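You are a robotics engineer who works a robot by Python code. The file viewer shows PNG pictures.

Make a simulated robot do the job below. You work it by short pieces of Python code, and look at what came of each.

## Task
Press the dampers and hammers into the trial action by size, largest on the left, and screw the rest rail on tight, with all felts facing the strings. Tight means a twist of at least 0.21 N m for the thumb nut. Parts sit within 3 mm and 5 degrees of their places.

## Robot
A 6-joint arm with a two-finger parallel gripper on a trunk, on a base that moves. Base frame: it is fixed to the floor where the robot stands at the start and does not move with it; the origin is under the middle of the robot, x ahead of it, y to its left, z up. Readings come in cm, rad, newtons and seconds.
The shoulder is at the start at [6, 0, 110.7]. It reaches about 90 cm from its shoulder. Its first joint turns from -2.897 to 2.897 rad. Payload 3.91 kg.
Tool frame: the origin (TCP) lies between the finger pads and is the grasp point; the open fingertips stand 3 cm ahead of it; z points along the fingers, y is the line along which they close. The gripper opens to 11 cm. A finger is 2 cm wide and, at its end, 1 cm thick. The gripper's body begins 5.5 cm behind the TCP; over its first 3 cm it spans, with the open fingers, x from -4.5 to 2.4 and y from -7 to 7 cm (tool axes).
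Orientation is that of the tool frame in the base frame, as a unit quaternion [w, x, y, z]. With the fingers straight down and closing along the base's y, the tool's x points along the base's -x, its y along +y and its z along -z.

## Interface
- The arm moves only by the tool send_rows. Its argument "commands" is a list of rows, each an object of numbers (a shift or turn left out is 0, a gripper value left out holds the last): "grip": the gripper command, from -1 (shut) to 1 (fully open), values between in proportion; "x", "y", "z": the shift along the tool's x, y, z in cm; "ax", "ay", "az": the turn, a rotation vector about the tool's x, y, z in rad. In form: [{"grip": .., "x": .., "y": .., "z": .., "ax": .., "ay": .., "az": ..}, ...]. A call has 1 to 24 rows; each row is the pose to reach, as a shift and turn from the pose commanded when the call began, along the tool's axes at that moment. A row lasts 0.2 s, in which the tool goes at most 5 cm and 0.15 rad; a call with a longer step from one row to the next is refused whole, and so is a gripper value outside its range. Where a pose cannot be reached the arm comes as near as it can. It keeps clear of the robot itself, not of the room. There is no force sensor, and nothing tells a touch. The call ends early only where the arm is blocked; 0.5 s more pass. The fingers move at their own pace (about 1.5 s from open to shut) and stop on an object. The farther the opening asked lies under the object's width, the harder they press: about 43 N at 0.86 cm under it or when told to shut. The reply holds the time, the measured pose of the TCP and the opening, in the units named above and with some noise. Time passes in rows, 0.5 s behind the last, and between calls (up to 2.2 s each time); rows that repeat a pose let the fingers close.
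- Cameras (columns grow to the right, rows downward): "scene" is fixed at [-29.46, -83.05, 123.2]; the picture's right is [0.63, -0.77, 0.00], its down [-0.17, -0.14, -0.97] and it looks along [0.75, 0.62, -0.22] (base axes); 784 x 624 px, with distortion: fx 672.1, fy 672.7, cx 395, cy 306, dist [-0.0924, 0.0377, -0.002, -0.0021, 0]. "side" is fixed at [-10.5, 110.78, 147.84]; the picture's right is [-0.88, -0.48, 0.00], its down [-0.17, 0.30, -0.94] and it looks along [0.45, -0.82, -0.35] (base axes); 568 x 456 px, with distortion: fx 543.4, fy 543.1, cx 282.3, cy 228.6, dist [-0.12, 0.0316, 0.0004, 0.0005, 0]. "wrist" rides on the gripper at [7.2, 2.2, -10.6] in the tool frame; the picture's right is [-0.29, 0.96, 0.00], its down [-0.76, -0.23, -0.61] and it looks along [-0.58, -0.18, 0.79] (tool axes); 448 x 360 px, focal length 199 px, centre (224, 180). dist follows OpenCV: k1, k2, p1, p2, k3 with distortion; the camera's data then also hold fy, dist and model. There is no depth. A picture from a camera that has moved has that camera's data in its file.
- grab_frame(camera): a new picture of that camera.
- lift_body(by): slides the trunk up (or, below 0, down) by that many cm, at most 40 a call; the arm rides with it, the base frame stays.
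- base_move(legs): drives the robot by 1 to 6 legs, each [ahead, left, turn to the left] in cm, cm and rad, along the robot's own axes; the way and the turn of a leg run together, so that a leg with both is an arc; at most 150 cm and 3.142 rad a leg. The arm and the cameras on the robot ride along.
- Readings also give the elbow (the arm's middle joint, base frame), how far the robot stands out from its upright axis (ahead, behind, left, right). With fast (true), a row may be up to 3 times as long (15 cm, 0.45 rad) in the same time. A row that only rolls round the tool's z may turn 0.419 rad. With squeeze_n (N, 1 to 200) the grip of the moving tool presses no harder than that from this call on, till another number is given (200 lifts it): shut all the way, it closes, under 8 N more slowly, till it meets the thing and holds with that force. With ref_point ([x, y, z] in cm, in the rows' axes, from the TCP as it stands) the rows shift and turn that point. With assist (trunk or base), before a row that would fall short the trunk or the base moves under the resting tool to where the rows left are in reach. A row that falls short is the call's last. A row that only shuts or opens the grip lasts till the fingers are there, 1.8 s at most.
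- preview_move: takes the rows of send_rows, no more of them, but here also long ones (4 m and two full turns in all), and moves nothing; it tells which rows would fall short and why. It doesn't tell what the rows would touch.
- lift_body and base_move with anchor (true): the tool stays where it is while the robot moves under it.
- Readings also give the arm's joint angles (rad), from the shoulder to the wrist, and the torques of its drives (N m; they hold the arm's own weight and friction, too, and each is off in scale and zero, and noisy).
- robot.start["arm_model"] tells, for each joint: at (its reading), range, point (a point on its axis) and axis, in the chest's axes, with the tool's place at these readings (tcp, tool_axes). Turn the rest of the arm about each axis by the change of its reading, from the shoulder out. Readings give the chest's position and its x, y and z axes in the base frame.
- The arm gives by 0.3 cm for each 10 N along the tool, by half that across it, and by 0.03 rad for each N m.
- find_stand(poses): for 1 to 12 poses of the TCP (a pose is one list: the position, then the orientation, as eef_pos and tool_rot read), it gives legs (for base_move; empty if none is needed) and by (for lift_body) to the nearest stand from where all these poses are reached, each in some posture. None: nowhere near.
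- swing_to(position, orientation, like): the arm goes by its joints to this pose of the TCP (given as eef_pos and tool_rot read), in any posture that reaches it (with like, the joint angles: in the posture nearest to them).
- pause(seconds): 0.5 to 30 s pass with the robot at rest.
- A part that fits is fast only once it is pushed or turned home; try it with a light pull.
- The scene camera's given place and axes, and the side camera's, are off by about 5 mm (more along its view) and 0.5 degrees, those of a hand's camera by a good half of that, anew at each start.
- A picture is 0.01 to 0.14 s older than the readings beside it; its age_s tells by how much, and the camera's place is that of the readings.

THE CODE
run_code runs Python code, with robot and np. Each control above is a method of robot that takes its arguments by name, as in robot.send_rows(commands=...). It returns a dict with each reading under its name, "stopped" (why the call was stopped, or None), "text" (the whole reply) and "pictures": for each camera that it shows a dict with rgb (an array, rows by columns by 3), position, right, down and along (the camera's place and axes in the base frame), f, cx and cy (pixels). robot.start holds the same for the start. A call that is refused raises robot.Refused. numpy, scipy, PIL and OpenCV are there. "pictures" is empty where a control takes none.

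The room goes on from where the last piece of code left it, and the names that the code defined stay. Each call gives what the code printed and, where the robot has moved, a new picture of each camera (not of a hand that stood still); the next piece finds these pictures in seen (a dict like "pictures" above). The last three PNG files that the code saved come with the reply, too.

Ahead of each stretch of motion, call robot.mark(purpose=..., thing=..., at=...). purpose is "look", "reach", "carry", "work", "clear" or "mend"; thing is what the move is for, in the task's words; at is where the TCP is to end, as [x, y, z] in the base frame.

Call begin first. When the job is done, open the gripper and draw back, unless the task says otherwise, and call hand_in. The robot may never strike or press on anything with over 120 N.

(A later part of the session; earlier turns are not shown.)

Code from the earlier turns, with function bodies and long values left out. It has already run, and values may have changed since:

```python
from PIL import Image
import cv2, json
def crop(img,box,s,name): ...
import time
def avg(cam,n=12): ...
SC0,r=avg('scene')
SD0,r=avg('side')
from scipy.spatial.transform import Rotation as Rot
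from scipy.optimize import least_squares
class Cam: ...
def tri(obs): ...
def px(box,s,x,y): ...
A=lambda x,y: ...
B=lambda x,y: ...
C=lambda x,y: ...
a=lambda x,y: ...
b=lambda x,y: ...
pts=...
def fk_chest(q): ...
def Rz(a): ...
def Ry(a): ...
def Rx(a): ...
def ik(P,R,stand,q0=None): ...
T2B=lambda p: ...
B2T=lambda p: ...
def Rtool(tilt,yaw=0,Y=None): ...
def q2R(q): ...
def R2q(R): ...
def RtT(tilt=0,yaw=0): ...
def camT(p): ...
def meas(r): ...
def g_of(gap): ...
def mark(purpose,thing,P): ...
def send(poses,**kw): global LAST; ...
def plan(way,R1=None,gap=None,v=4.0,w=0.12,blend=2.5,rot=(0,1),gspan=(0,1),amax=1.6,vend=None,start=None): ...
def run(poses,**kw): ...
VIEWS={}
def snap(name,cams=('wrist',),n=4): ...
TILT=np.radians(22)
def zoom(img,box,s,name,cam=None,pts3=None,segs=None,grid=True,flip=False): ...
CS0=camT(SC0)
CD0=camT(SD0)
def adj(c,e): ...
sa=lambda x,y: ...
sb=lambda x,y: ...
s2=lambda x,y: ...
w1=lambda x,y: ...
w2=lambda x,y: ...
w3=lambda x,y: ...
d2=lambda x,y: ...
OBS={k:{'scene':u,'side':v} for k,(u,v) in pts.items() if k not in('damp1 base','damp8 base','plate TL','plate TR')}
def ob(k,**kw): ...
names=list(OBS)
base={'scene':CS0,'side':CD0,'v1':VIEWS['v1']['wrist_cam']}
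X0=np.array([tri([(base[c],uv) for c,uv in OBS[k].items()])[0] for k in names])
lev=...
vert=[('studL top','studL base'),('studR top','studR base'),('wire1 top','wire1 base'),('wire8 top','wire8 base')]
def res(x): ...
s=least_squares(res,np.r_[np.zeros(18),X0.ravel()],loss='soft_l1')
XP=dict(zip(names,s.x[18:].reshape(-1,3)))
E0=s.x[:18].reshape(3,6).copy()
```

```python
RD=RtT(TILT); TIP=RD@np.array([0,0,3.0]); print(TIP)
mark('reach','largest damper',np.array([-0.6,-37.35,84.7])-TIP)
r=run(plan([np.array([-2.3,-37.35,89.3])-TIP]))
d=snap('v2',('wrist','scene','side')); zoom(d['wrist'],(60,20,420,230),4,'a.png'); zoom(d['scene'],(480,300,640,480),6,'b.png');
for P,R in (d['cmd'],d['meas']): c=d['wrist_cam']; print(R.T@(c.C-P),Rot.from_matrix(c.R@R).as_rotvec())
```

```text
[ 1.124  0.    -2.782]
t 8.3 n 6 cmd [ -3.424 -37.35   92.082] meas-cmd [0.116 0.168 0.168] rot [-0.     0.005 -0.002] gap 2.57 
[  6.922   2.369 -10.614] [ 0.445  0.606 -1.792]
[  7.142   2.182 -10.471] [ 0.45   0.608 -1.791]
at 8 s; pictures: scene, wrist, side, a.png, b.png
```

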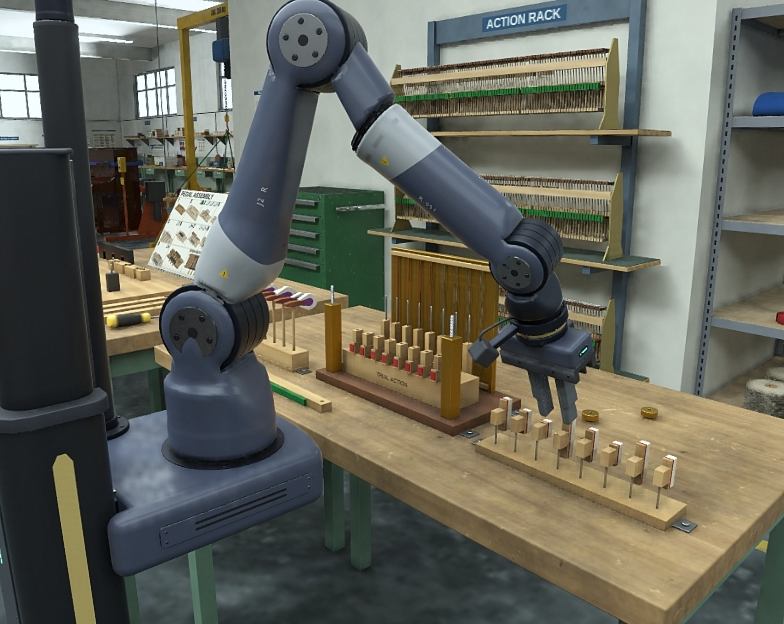

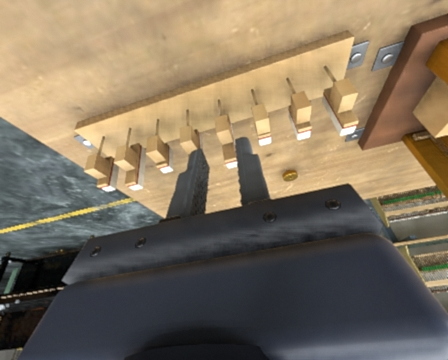

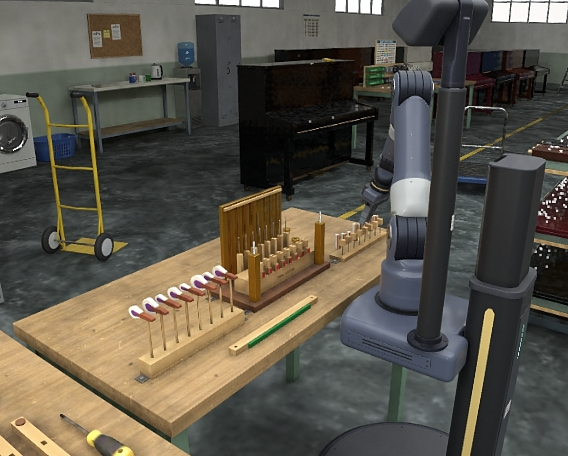

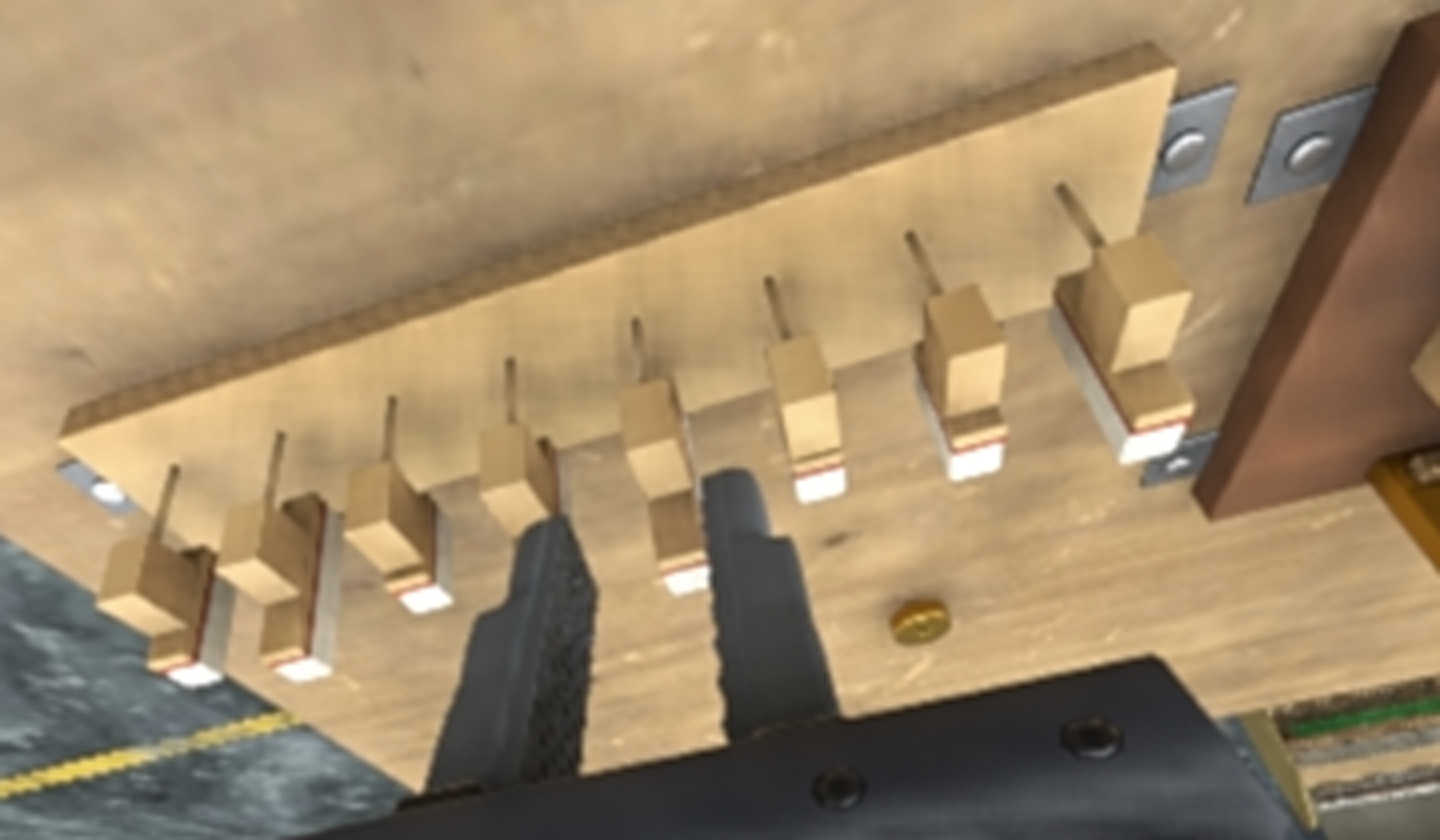

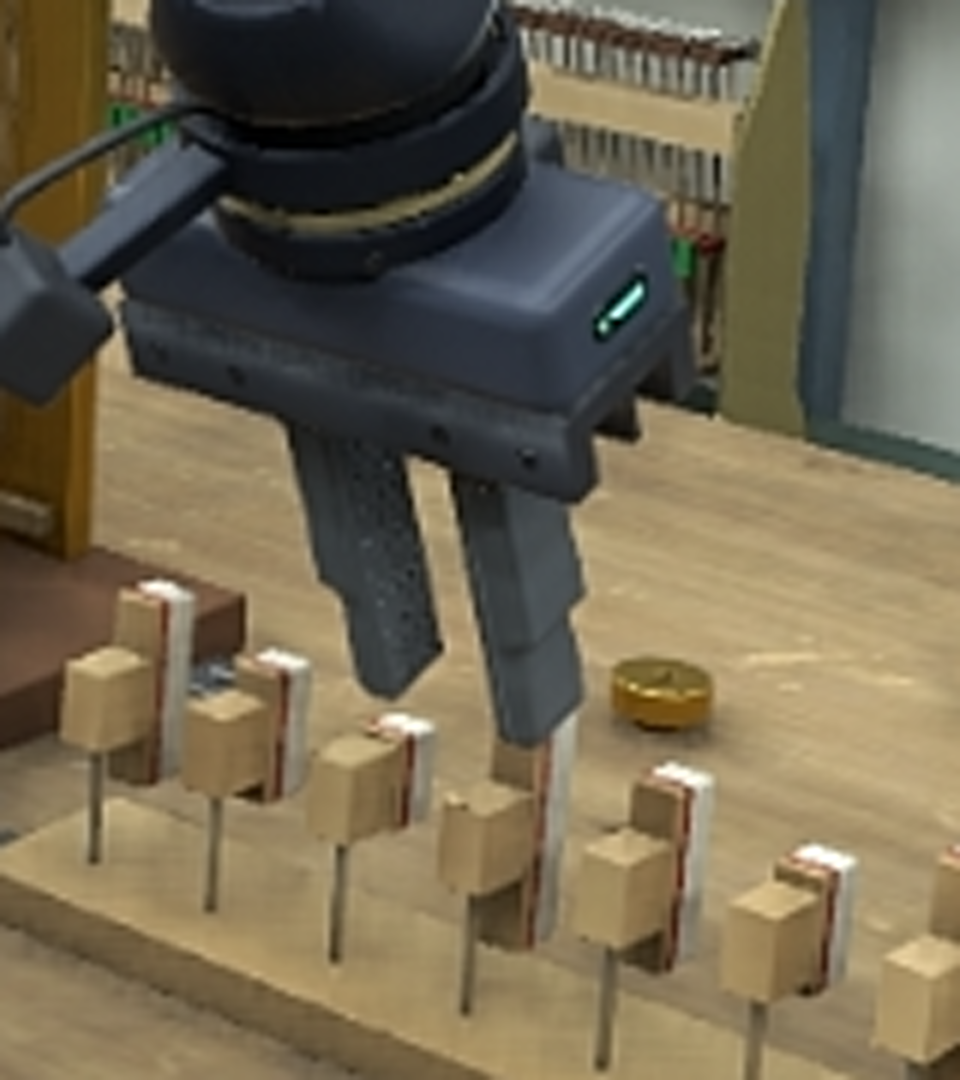

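```python
from scipy.ndimage import map_coordinates, gaussian_filter
import itertools
M=dict(zt=79.55, yaw=0.001,
 dr_u=-0.51,dr_v=-39.16,dr_sp=3.63,dr_z=80.8,dr_f=-2.0,dr_b=3.2,dr_hl=14.87,dr_yaw=0.,
 bu0=-0.7,bu1=0.9,bw=0.6,bz0=84.2,bh=2.2,kw=0.65,ku1=1.3,ku2=1.5,ku3=2.2,
 a_u=1.17,a_v=-0.45,ab_f=-2.2,ab_b=14.9,ab_hw=17.98,ab_z=81.09,
 p_v=15.13,p_h=1.1,p_z=94.55,s_z=98.0,
 m_f=0.9,m_b=8.5,m_hw=13.5,m_z=86.0,
 sp=3.02,w_u=9.25,w_z=95.6,l_z=90.72,l_hu=0.5,l_hv=0.6,
 b_u=2.25,b_z=90.04,b_hu=0.65,b_hv=0.65,
 pl_f=12.6,pl_b=13.5,pl_hw=13.0,pl_z=104.0,bar_f=11.7,bar_z0=102.6,bar_z1=103.4,bar_hw=12.5,
 hr_u=-0.68,hr_v=38.2,hr_sp=3.62,hr_z=83.23,hr_f=-1.5,hr_b=1.5,hr_hl=14.8,hr_yaw=0.,
 t_f=-15.6,t_b=44.,t_l=59.4,t_r=-61.0)
DH=[4.77,3.43,2.5,5.68,4.31,3.0,5.26,3.93]
for i in range(8): M[f'dh{i}']=DH[i]; M[f'dy{i}']=0.; M[f'du{i}']=0.; M[f'dv{i}']=0.
def box(name,o,R,lo,hi): return ('box',name,np.array(o,float),R,np.array(lo,float),np.array(hi,float))
def rod(name,a_,b_,r): return ('rod',name,np.array(a_,float),np.array(b_,float),r)
def damper(M,i,o,R,nm=None):
    nm=nm or f'D{i}'; h=M[f'dh{i}']; zc=M['bh']/2
    return [box(nm+'b',o,R,[M['bu0'],-M['bw'],0],[M['bu1'],M['bw'],M['bh']]),
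            box(nm+'k',o,R,[M['bu1'],-M['kw'],zc-h/2],[M['ku3'],M['kw'],zc+h/2])]
def dpin(M,i): return np.array([M['dr_u'],M['dr_v'],0])+Rz(M['yaw']+M['dr_yaw'])@[0,(3.5-i)*M['dr_sp'],0]
def hpin(M,i): return np.array([M['hr_u'],M['hr_v'],0])+Rz(M['yaw']+M['hr_yaw'])@[0,(3.5-i)*M['hr_sp'],0]
def apt(M,u,v,z): return np.array([M['a_u'],M['a_v'],0])+Rz(M['yaw'])@[u,v,z]
def wire(M,k): return apt(M,M['w_u'],(3.5-k)*M['sp'],M['w_z'])
def butt(M,k): return apt(M,M['b_u'],(3.5-k)*M['sp'],M['b_z'])
def build(M,st):
    P=[]; R=Rz(M['yaw']); o=np.array([M['a_u'],M['a_v'],0]); zt=M['zt']; Z=np.array([0,0,1.])
    Rd=Rz(M['yaw']+M['dr_yaw'])
    P.append(box('drack',[M['dr_u'],M['dr_v'],0],Rd,[M['dr_f'],-M['dr_hl'],zt],[M['dr_b'],M['dr_hl'],M['dr_z']]))
    for i in range(8):
        p=dpin(M,i); on=i in st.get('drack',range(8))
        P.append(rod(f'pin{i}',p+Z*M['dr_z'],p+Z*(M['bz0']+(0 if on else 1.2)),0.125))
        if on: P+=damper(M,i,p+[M[f'du{i}'],M[f'dv{i}'],M['bz0']],Rz(M['yaw']+M[f'dy{i}']))
    P.append(box('base',o,R,[M['ab_f'],-M['ab_hw'],zt],[M['ab_b'],M['ab_hw'],M['ab_z']]))
    for sg in (1,-1):
        P.append(box(f'post{sg}',o,R,[-M['p_h'],sg*M['p_v']-M['p_h'],M['ab_z']],[M['p_h'],sg*M['p_v']+M['p_h'],M['p_z']]))
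        P.append(rod(f'stud{sg}',apt(M,0,sg*M['p_v'],M['p_z']),apt(M,0,sg*M['p_v'],M['s_z']),0.3))
    P.append(box('beam',o,R,[M['m_f'],-M['m_hw'],M['ab_z']],[M['m_b'],M['m_hw'],M['m_z']]))
    for k in range(8):
        v=(3.5-k)*M['sp']
        P.append(box(f'lever{k}',o,R,[M['w_u']-M['l_hu'],v-M['l_hv'],M['m_z']-1.5],[M['w_u']+M['l_hu'],v+M['l_hv'],M['l_z']]))
        P.append(rod(f'wire{k}',apt(M,M['w_u'],v,M['l_z']),apt(M,M['w_u'],v,M['w_z']),0.125))
        P.append(box(f'butt{k}',o,R,[M['b_u']-M['b_hu'],v-M['b_hv'],M['b_z']-2.0],[M['b_u']+M['b_hu'],v+M['b_hv'],M['b_z']]))
        P.append(box(f'_low{k}',o,R,[M['b_u']-1.7,v-.7,M['m_z']],[M['b_u']+1.2,v+.7,M['b_z']-2.0]))
    P.append(box('plate',o,R,[M['pl_f'],-M['pl_hw'],M['ab_z']],[M['pl_b'],M['pl_hw'],M['pl_z']]))
    P.append(box('bar',o,R,[M['bar_f'],-M['bar_hw'],M['bar_z0']],[M['pl_f'],M['bar_hw'],M['bar_z1']]))
    P.append(box('hrack',[M['hr_u'],M['hr_v'],0],Rz(M['yaw']+M['hr_yaw']),[M['hr_f'],-M['hr_hl'],zt],[M['hr_b'],M['hr_hl'],M['hr_z']]))
    for i in st.get('hrack',range(8)):
        p=hpin(M,i); P.append(rod(f'shank{i}',p+Z*M['hr_z'],p+Z*91.,0.25))
    P.append(box('table',[0,0,0],R,[M['t_f'],M['t_r'],zt-4],[M['t_b'],M['t_l'],zt]))
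    for f in st.get('extra',[]): P+=f(M)
    return P
EDG=[(a_,s1,s2_) for a_ in range(3) for s1 in (0,1) for s2_ in (0,1)]
def edges(P):
    """all segments: A,B (n,3), owner index, kind"""
    A_=[];B_=[];own=[]
    for j,p in enumerate(P):
        if p[0]=='box':
            _,nm,o,R,lo,hi=p; lh=np.stack([lo,hi]); a_=np.zeros((12,3)); b_=np.zeros((12,3))
            for e,(ax,s1,s2_) in enumerate(EDG):
                i1,i2=(ax+1)%3,(ax+2)%3
                a_[e,ax]=lo[ax]; b_[e,ax]=hi[ax]; a_[e,i1]=b_[e,i1]=lh[s1,i1]; a_[e,i2]=b_[e,i2]=lh[s2_,i2]
            A_.append(a_@R.T+o); B_.append(b_@R.T+o); own+=[j]*12
        else: A_.append(p[2][None]); B_.append(p[3][None]); own.append(j)
    return np.vstack(A_),np.vstack(B_),np.array(own)
def occluded(P,C,X,own,eps=0.06):
    D=X-C; L=np.linalg.norm(D,axis=1); D=D/L[:,None]; occ=np.zeros(len(X),bool)
    for j,p in enumerate(P):
        if p[0]=='box':
            _,nm,o,R,lo,hi=p; c=(C-o)@R; d=D@R; d=np.where(np.abs(d)<1e-9,1e-9,d)
            t1=(lo+0.005-c)/d; t2=(hi-0.005-c)/d; tn=np.minimum(t1,t2).max(1); tf=np.maximum(t1,t2).min(1)
            occ|=(tn<tf)&(tn<L-eps)&(tf>0)
        else:
            _,nm,a_,b_,r=p; u=b_-a_; l=np.linalg.norm(u); u=u/l; w=C-a_
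            du=D@u; den=np.maximum(1-du**2,1e-9); t=(du*(w@u)-D@w)/den; s_=w@u+t*du
            dist=np.linalg.norm(w+t[:,None]*D-s_[:,None]*u,axis=1)
            occ|=(dist<r*1.3)&(s_>0)&(s_<l)&(t<L-eps)&(own!=j)
    return occ
def hand(Pt,Rt,gap):
    g=gap/2
    out=[box('_body',Pt,Rt,[-4.6,-6.2,-14],[2.6,6.2,-5.4])]
    for sg in (1,-1):
        for (t0,z0,z1,wx) in ((1.1,0.2,3.05,1.1),(1.75,-5.5,0.25,1.2)):
            y=sorted([sg*(g-.05),sg*(g+t0)]); out.append(box('_fing',Pt,Rt,[-wx,y[0],z0],[wx,y[1],z1]))
    return out
def samples(P,cam,shape,step=2.0,occ_extra=[]):
    A_,B_,own=edges(P); ei=[];tt=[]
    za=(A_-cam.C)@cam.R[2]; zb=(B_-cam.C)@cam.R[2]
    for e in range(len(A_)):
        if max(za[e],zb[e])<3: continue
        L=np.linalg.norm(B_[e]-A_[e]); n=int(min(400,max(2,L*cam.fx/max(min(za[e],zb[e]),10)/step*1.3)))
        t=(np.arange(n)+.5)/n; X=A_[e]+t[:,None]*(B_[e]-A_[e]); q=(X-cam.C)@cam.R.T
        ok=(q[:,2]>3)&(np.abs(q[:,0])<1.3*q[:,2])&(np.abs(q[:,1])<1.1*q[:,2])
        if not ok.any(): continue
        t=t[ok]; uv=cam.proj(X[ok]); s_=np.r_[0,np.cumsum(np.linalg.norm(np.diff(uv,axis=0),axis=1))]
        _,ix=np.unique((s_/step).astype(int),return_index=True)
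        ei+=[e]*len(ix); tt+=list(t[ix])
    ei=np.array(ei); tt=np.array(tt); X=A_[ei]+tt[:,None]*(B_[ei]-A_[ei]); uv=cam.proj(X)
    ok=(uv[:,0]>4)&(uv[:,0]<shape[1]-5)&(uv[:,1]>4)&(uv[:,1]<shape[0]-5)
    ei,tt,X,uv=ei[ok],tt[ok],X[ok],uv[ok]
    ok=~occluded(P+occ_extra,cam.C,X,own[ei]); ei,tt,X,uv=ei[ok],tt[ok],X[ok],uv[ok]
    dirn=(B_-A_)[ei]; dirn/=np.linalg.norm(dirn,axis=1)[:,None]; tg=cam.proj(X+0.02*dirn)-uv; tg/=np.linalg.norm(tg,axis=1)[:,None]
    return dict(e=ei,t=tt,X=X,uv=uv,tg=tg,n=np.c_[-tg[:,1],tg[:,0]],own=own[ei])
def overlay(img,cam,P,box_,s,name,extra=[],flip=False):
    sm=samples(P,cam,img.shape,max(0.8,4/s),extra); im=zoom(img,box_,s,None)
    for uv,o in zip(sm['uv'],sm['own']):
        if P[o][1][0]=='_': continue
        x,y=(uv[0]-box_[0]+.5)*s-.5,(uv[1]-box_[1]+.5)*s-.5
        cv2.circle(im,(int(x*16),int(y*16)),16,(0,255,255) if P[o][0]=='box' else (255,0,255),-1,cv2.LINE_AA,4)
    if flip: im=im[::-1,::-1]
    if name: Image.fromarray(im).save(name)
    return im
P=build(M,{})
overlay(SC0['rgb'],adj(CS0,E0[0]),P,(300,230,540,450),5,'a.png')
overlay(SC0['rgb'],adj(CS0,E0[0]),P,(460,370,710,545),5,'b.png')
d=VIEWS['v2']; overlay(d['wrist'],adj(d['wrist_cam'],E0[2]),P,(60,10,448,230),3.7,'c.png');
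```

```text
at 8 s; pictures: a.png, b.png, c.png
```

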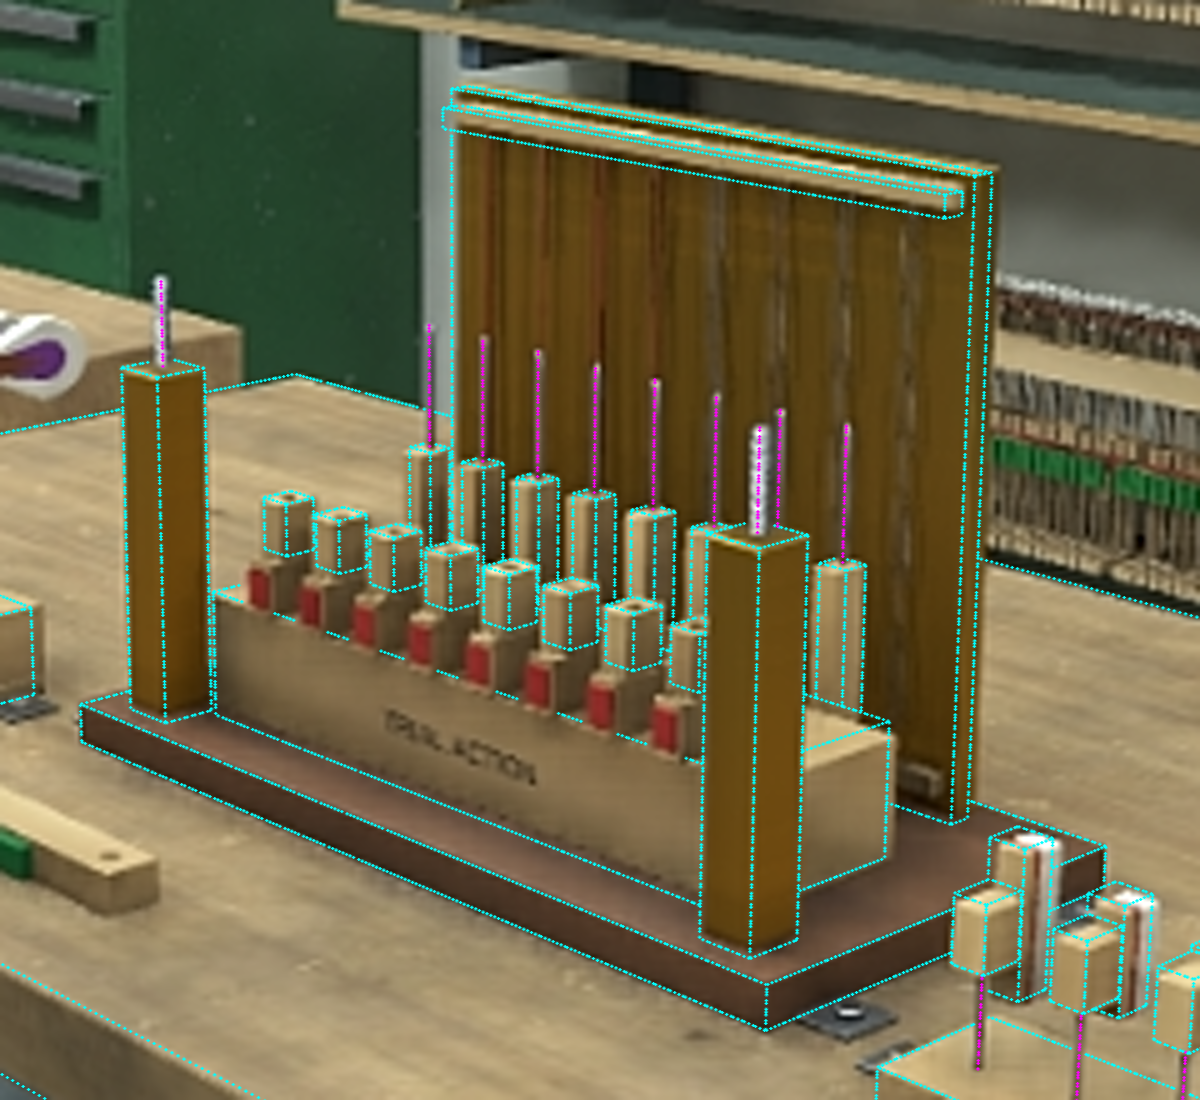

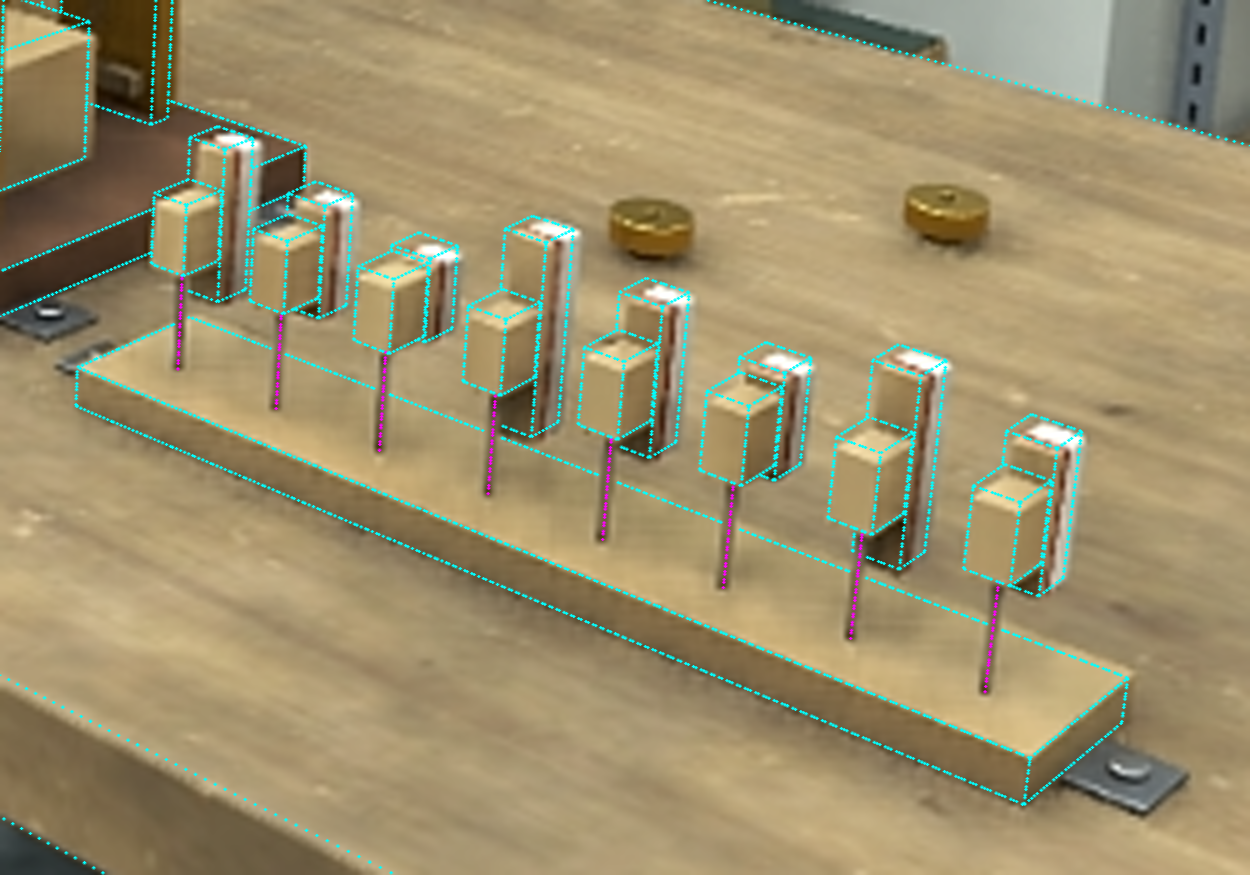

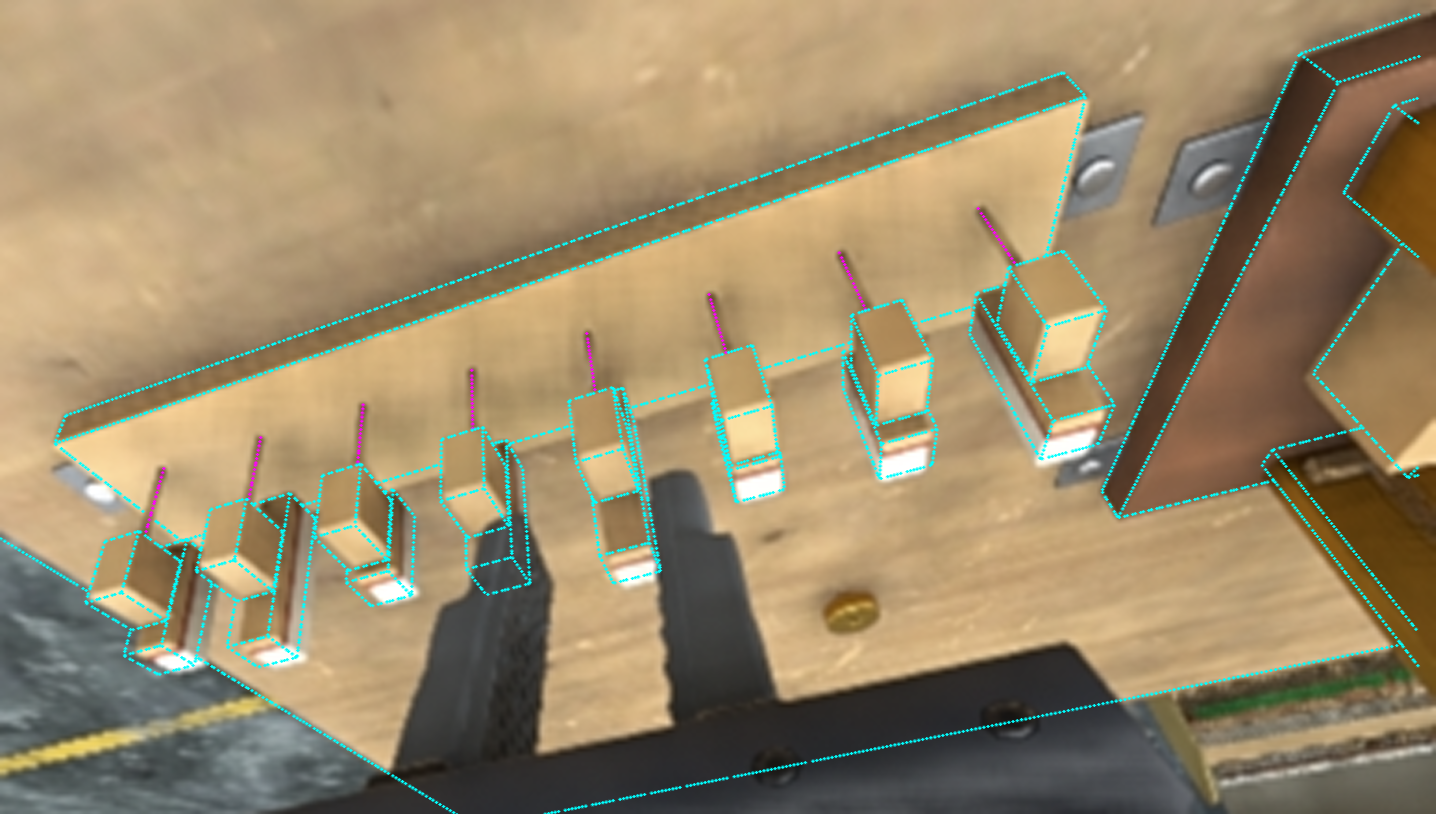

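```python
from scipy.spatial import cKDTree
HE_P=np.array([7.15,2.27,-10.6]); HE_R=Rot.from_rotvec([0.4497,0.6055,-1.7903]).as_matrix()   # nominal camera in tool; cam.R = HE_R @ Rtool.T
def tool_from_cam(c):
    Rt=c.R.T@HE_R; return c.C-Rt@HE_P, Rt
def measure(img,sm,P,rng=2.5,mind=2.2,cam=None):
    f=img.astype(np.float32); n=len(sm['uv']); ss=np.arange(-rng-3,rng+3.01,0.25)
    prof=np.zeros((n,len(ss),3))
    for dt,wt in ((-1,.25),(0,.5),(1,.25)):
        xy=sm['uv'][:,None]+ss[None,:,None]*sm['n'][:,None]+dt*sm['tg'][:,None]
        mx=xy[...,0].astype(np.float32); my=xy[...,1].astype(np.float32)
        prof+=wt*cv2.remap(f,mx,my,cv2.INTER_CUBIC,borderMode=cv2.BORDER_REPLICATE)
    from scipy.ndimage import gaussian_filter1d as gf
    g=np.linalg.norm(gf(prof,2.0,axis=1,order=1),axis=2)*4
    isrod=np.array([P[o][0]=='rod' for o in sm['own']]); off=np.zeros(n); st=np.zeros(n)
    ins=np.abs(ss)<=rng
    for i in range(n):
        if isrod[i]:
            hw=P[sm['own'][i]][4]*cam.fx/((sm['X'][i]-cam.C)@cam.R[2]); q=(sm['X'][i]-cam.C)@cam.R.T
            hw*=np.sqrt(1+((q[:2]/q[2])@sm['n'][i])**2); hw=max(hw,0.95)
            y=np.sqrt(np.interp(ss-hw,ss,g[i])*np.interp(ss+hw,ss,g[i]))
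        else: y=g[i]
        pk=np.where(ins[1:-1]&(y[1:-1]>y[:-2])&(y[1:-1]>=y[2:]))[0]+1
        if not len(pk): continue
        k=pk[np.argmax(y[pk]*np.exp(-0.5*(ss[pk]/rng)**2))]
        off[i]=ss[k]+0.25*0.5*(y[k-1]-y[k+1])/(y[k-1]-2*y[k]+y[k+1]-1e-9); st[i]=y[k]
    ok=(st>7)&np.array([P[o][1][0]!='_' for o in sm['own']])
    tr=cKDTree(sm['uv'])
    for i,js in enumerate(tr.query_ball_point(sm['uv'],mind+0.6)):
        for j in js:
            if sm['e'][j]!=sm['e'][i]:
                dd=sm['uv'][j]-sm['uv'][i]
                if abs(dd@sm['tg'][i])<1.3 and 0.15<abs(dd@sm['n'][i])<mind: ok[i]=False
    return off,st,ok
EX={'scene':E0[0].copy(),'side':E0[1].copy(),'wrist':E0[2].copy()}
PRI={'scene':np.r_[.5,.5,.8,[.008]*3],'side':np.r_[.5,.5,.8,[.008]*3],'wrist':np.r_[.25,.25,.35,[.005]*3]}
def mkview(nm,kind,st,sig=(0.05,0.002),skip=()):
    d=VIEWS[nm]; return dict(name=nm,kind=kind,img=d[kind],cam=d[kind+'_cam'],st=st,e=np.zeros(6),sig=np.r_[[sig[0]]*3,[sig[1]]*3] if kind=='wrist' else None,
        occ=hand(*tool_from_cam(d['wrist_cam']),d['gap']) if 'wrist_cam' in d else [],skip=skip)
def vcam(v,ex=None,e=None):
    return adj(v['cam'],(EX[v['kind']] if ex is None else ex)+(v['e'] if e is None else e))
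def fit(views,keys,cams=(),iters=3,rng=2.0,prior={},verbose=True,sig=0.45,only=None):
    M0=dict(M); nk=len(keys); ci={c:nk+6*i for i,c in enumerate(cams)}; n=nk+6*len(cams); vi={}
    for j,v in enumerate(views):
        if v['sig'] is not None: vi[j]=n; n+=6
    for it in range(iters):
        Js=[];rs=[];ws=[];tags=[]; cache={}
        for j,v in enumerate(views):
            key=id(v['st'])
            if key not in cache:
                P=build(M,v['st']); A_,B_,_=edges(P); dd=[]
                for k in keys:
                    M2=dict(M); M2[k]+=1e-4; A2,B2,_=edges(build(M2,v['st'])); dd.append(((A2-A_)/1e-4,(B2-B_)/1e-4))
                cache[key]=(P,dd)
            P,dd=cache[key]; cam=vcam(v); sm=samples(P,cam,v['img'].shape,2.0,v['occ'])
            off,stg,ok=measure(v['img'],sm,P,rng if np.isscalar(rng) else rng[it],cam=cam)
            nms=np.array([P[o][1] for o in sm['own']])
            ok&=np.array([not x.startswith(tuple(v['skip'])+('table',)) and (only is None or x.startswith(only)) for x in nms])
            if 'mask' in v: ok&=v['mask'](sm['uv'])
            X=sm['X'][ok]; N=sm['n'][ok]; uv=sm['uv'][ok]; e=sm['e'][ok]; t=sm['t'][ok][:,None]
            J=np.zeros((len(X),n)); G=np.stack([((cam.proj(X+1e-4*np.eye(3)[a_])-uv)*N).sum(1)/1e-4 for a_ in range(3)],1)
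            for k,(dA,dB) in enumerate(dd): J[:,k]=(G*(dA[e]*(1-t)+dB[e]*t)).sum(1)
            Jc=np.stack([((vcam(v,e=v['e']+1e-5*np.eye(6)[a_]).proj(X)-uv)*N).sum(1)/1e-5 for a_ in range(6)],1)
            if v['kind'] in ci: J[:,ci[v['kind']]:ci[v['kind']]+6]=Jc
            if j in vi: J[:,vi[j]:vi[j]+6]=Jc
            cnt=np.bincount(e)[e] if len(e) else np.zeros(0)
            w=np.minimum(stg[ok]/25,1)/np.sqrt(1+cnt/12)
            Js.append(J); rs.append(off[ok]); ws.append(w); tags+=[j]*len(X); v['dbg']=(uv,N,off[ok],nms[ok],e)
        J=np.vstack(Js); r=np.concatenate(rs); w=np.concatenate(ws); tags=np.array(tags)
        pm=np.zeros(n); ps=np.ones(n)
        for k,kk in enumerate(keys):
            mu,sg=prior.get(kk,(M0[kk],0.3)); pm[k]=mu-M[kk]; ps[k]=sg
        for c in cams: pm[ci[c]:ci[c]+6]=-EX[c]; ps[ci[c]:ci[c]+6]=PRI[c]
        for j in vi: pm[vi[j]:vi[j]+6]=-views[j]['e']; ps[vi[j]:vi[j]+6]=views[j]['sig']
        dx=np.zeros(n)
        for k in range(12):
            rr=r-J@dx; c_=max(0.35,1.5*0.8**k); W=(w/sig)**2/(1+(rr/c_)**2)
            H=(J*W[:,None]).T@J+np.diag(1/ps**2); dx=np.linalg.solve(H,(J*W[:,None]).T@r+pm/ps**2)
        for k,kk in enumerate(keys): M[kk]+=dx[k]
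        for c in cams: EX[c]=EX[c]+dx[ci[c]:ci[c]+6]
        for j in vi: views[j]['e']=views[j]['e']+dx[vi[j]:vi[j]+6]
    sd_=np.sqrt(np.diag(np.linalg.inv(H)))
    if verbose:
        print('  '.join(f'{k}={M[k]:.3f}({sd_[i]:.3f})' for i,k in enumerate(keys)))
        for c in cams: print(c,EX[c].round(4).tolist(),sd_[ci[c]:ci[c]+6].round(4).tolist())
        for j,v in enumerate(views): print(v['name'],v['kind'],(tags==j).sum(),'mad',round(float(np.median(np.abs((r-J@dx)[tags==j]))),3),v['e'].round(4).tolist() if j in vi else '')
    return dict(zip(keys,sd_))
VIEWS['s0']={'scene':SC0['rgb'],'scene_cam':CS0,'side':SD0['rgb'],'side_cam':CD0}
ST0={}
VS=[mkview('s0','scene',ST0),mkview('s0','side',ST0,skip=('D','lever','butt','wire')),mkview('v1','wrist',ST0),mkview('v2','wrist',ST0)]
M.update(bh=2.0,bu1=1.0,ku3=2.4,bu0=-.65,kw=.62,m_z=85.65,pl_f=12.95,pl_b=13.85,bar_f=12.2,bar_hw=12.2,bar_z0=102.8,bar_z1=103.55,pl_z=104.1,hr_b=1.9,p_h=1.05,m_b=8.7)
K_D=['bu0','bu1','bw','bz0','bh','kw','ku3']+[f'dh{i}' for i in range(8)]
K_S=[k for k in M if not k.startswith(('dh','dy','du','dv','t_')) and k not in K_D+['ku1','ku2','s_z','w_z']]
pr={f'dy{i}':(0,0.05) for i in range(8)}; pr.update(yaw=(0,.01),dr_yaw=(0,.002),hr_yaw=(0,.002))
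t0=time.time(); fit(VS,K_S+K_D+[f'dy{i}' for i in range(8)],('scene','side','wrist'),iters=4,rng=[2.5,2,1.5,1.2],prior=pr); print(time.time()-t0)
P=build(M,{})
overlay(SC0['rgb'],vcam(VS[0]),P,(300,230,540,450),5,'a.png')
overlay(SC0['rgb'],vcam(VS[0]),P,(460,370,710,545),5,'b.png')
overlay(VS[3]['img'],vcam(VS[3]),P,(60,10,448,230),3.7,'c.png',VS[3]['occ']);
```

```text
zt=79.575(0.093)  yaw=0.001(0.002)  dr_u=-0.702(0.160)  dr_v=-39.119(0.157)  dr_sp=3.619(0.010)  dr_z=80.899(0.093)  dr_f=-2.042(0.020)  dr_b=3.567(0.030)  dr_hl=14.854(0.040)  dr_yaw=-0.000(0.001)  a_u=1.146(0.146)  a_v=-0.392(0.143)  ab_f=-2.335(0.024)  ab_b=14.600(0.059)  ab_hw=18.112(0.050)  ab_z=81.235(0.092)  p_v=15.162(0.042)  p_h=1.075(0.007)  p_z=94.377(0.091)  m_f=1.418(0.044)  m_b=8.331(0.046)  m_hw=13.968(0.046)  m_z=85.624(0.092)  sp=3.017(0.009)  w_u=9.220(0.031)  l_z=90.653(0.098)  l_hu=0.942(0.020)  l_hv=0.496(0.017)  b_u=2.214(0.031)  b_z=90.027(0.090)  b_hu=0.908(0.025)  b_hv=0.585(0.016)  pl_f=12.755(0.042)  pl_b=13.857(0.051)  pl_hw=12.945(0.039)  pl_z=104.100(0.300)  bar_f=12.208(0.219)  bar_z0=102.810(0.114)  bar_z1=103.550(0.300)  bar_hw=12.200(0.300)  hr_u=-0.572(0.172)  hr_v=38.281(0.185)  hr_sp=3.615(0.012)  hr_z=83.348(0.093)  hr_f=-2.171(0.034)  hr_b=1.877(0.050)  hr_hl=14.912(0.053)  hr_yaw=-0.000(0.001)  bu0=-0.644(0.015)  bu1=1.138(0.016)  bw=0.599(0.005)  bz0=84.134(0.091)  bh=1.972(0.015)  kw=0.556(0.006)  ku3=2.671(0.020)  dh0=4.794(0.034)  dh1=3.234(0.042)  dh2=2.215(0.053)  dh3=5.786(0.042)  dh4=4.247(0.057)  dh5=2.712(0.040)  dh6=5.240(0.040)  dh7=3.711(0.038)  dy0=-0.014(0.006)  dy1=-0.005(0.007)  dy2=-0.001(0.009)  dy3=-0.014(0.009)  dy4=0.000(0.009)  dy5=0.001(0.008)  dy6=-0.001(0.007)  dy7=0.005(0.007)
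scene [0.9265, 0.0944, 0.1236, 0.0076, 0.0007, 0.0007] [0.2596, 0.1556, 0.2944, 0.0011, 0.0022, 0.0012]
side [-0.6713, -0.2639, -0.0493, -0.0014, 0.0012, 0.0004] [0.339, 0.2983, 0.4256, 0.0018, 0.0021, 0.002]
wrist [-0.1323, -0.1645, -0.3057, -0.0013, -0.0038, 0.0008] [0.1534, 0.1183, 0.1473, 0.0018, 0.0022, 0.0018]
s0 scene 1919 mad 0.145 
s0 side 733 mad 0.127 
v1 wrist 888 mad 0.122 [-0.002, 0.0113, 0.0212, -0.0002, -0.0004, 0.0001]
v2 wrist 1177 mad 0.126 [-0.0033, -0.0179, -0.0274, -0.0, -0.0002, 0.0]
5.195431232452393
at 8 s; pictures: a.png, b.png, c.png
```

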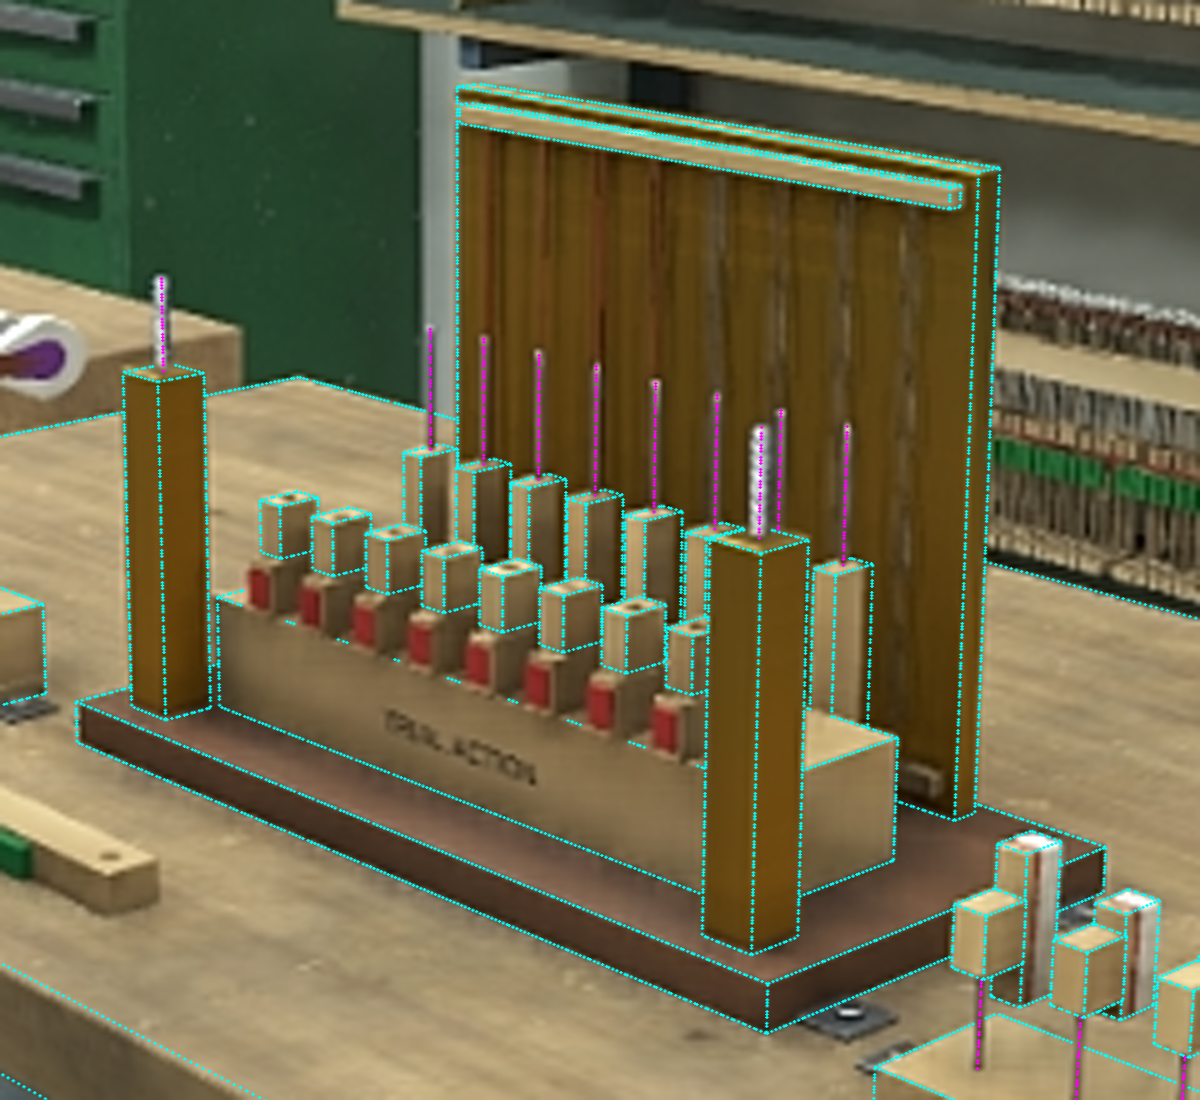

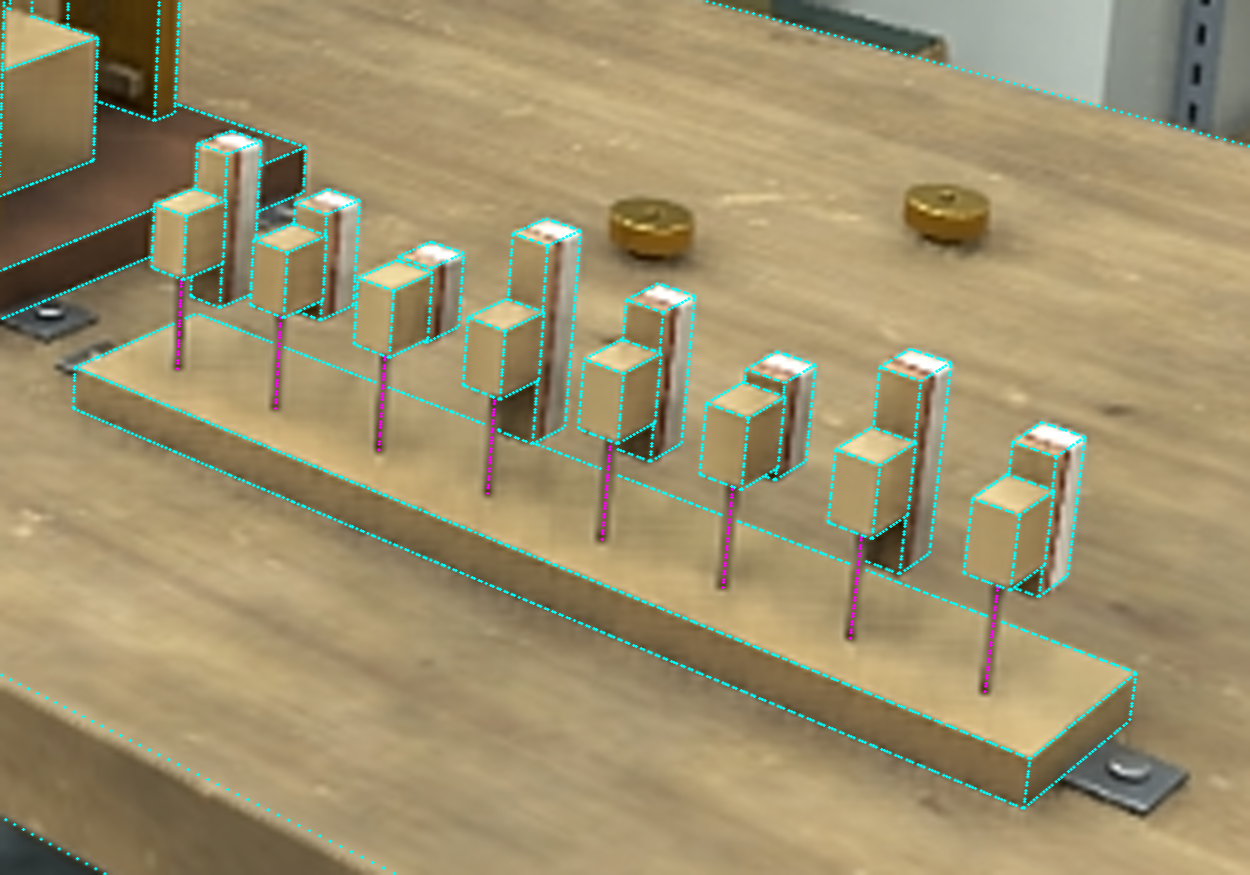

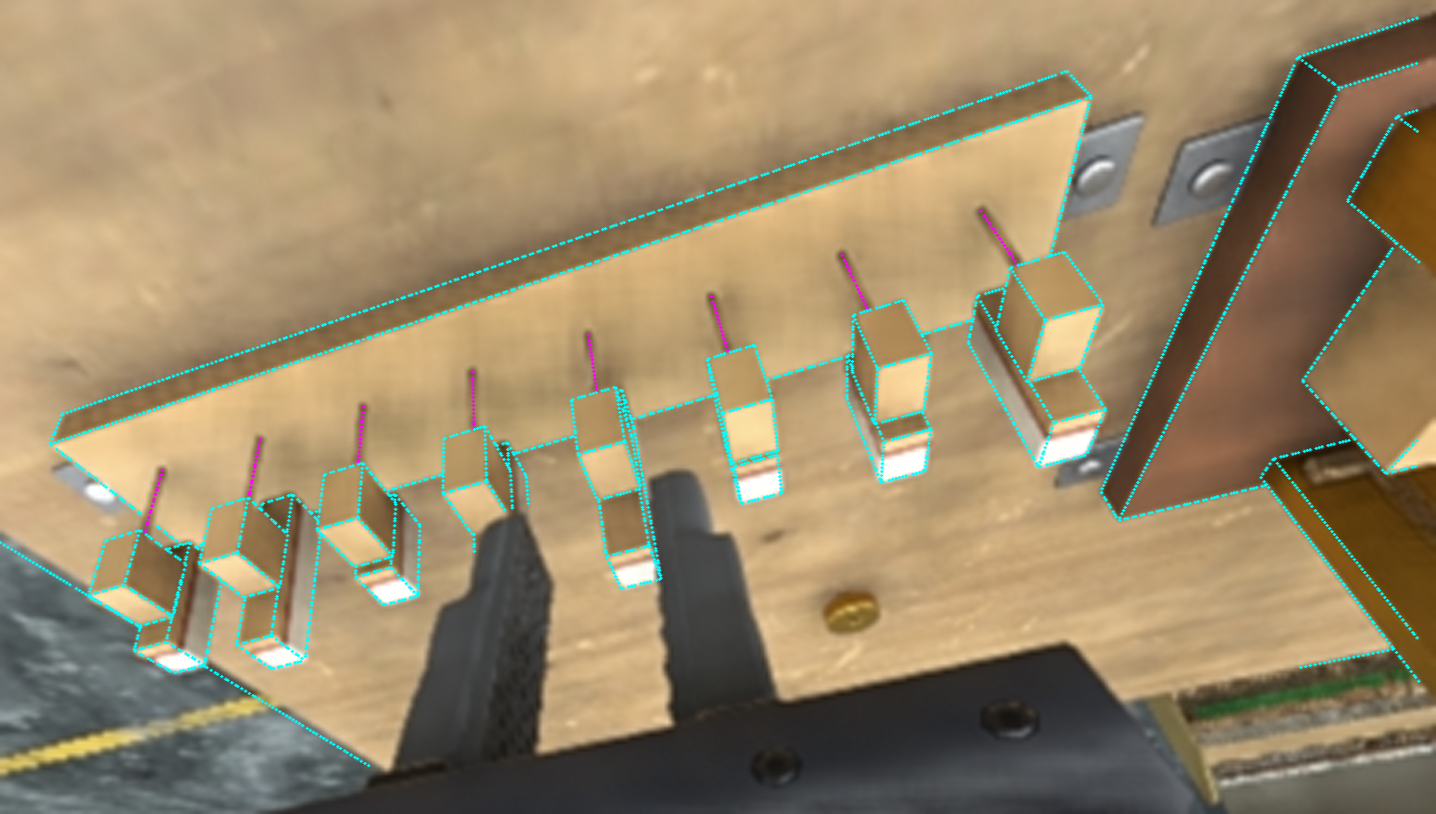

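```python
def fingers(Pt,Rt,gap,hw=1.0,tip=3.0):
    out=[]
    for sg in (1,-1):
        y=sorted([sg*gap/2,sg*(gap/2+1.0)]); out.append(box(f'F{sg}',Pt,Rt,[-hw,y[0],-4.4],[hw,y[1],tip]))
    return out
ims=[]
for nm,bx in (('v0',(90,110,350,250)),('v1',(140,110,300,230))):
    d=VIEWS[nm]; c=d['wrist_cam']; Pt,Rt=tool_from_cam(c)
    ims.append(overlay(d['wrist'],adj(c,EX['wrist']),fingers(Pt,Rt,d['gap']),bx,1300/(bx[2]-bx[0]),'a.png' if nm=='v0' else 'b.png'))
ims=[]
for nm,bx in (('v0',(235,290,395,450)),('v2',(500,350,600,450))):
    d=VIEWS[nm]; Pt,Rt=tool_from_cam(d['wrist_cam'])
    ims.append(overlay(d['scene'],adj(CS0,EX['scene']),fingers(Pt,Rt,d['gap']),bx,800/(bx[2]-bx[0]),None))
Image.fromarray(np.hstack(ims)).save('c.png')
```

```text
at 8 s; pictures: a.png, b.png, c.png
```

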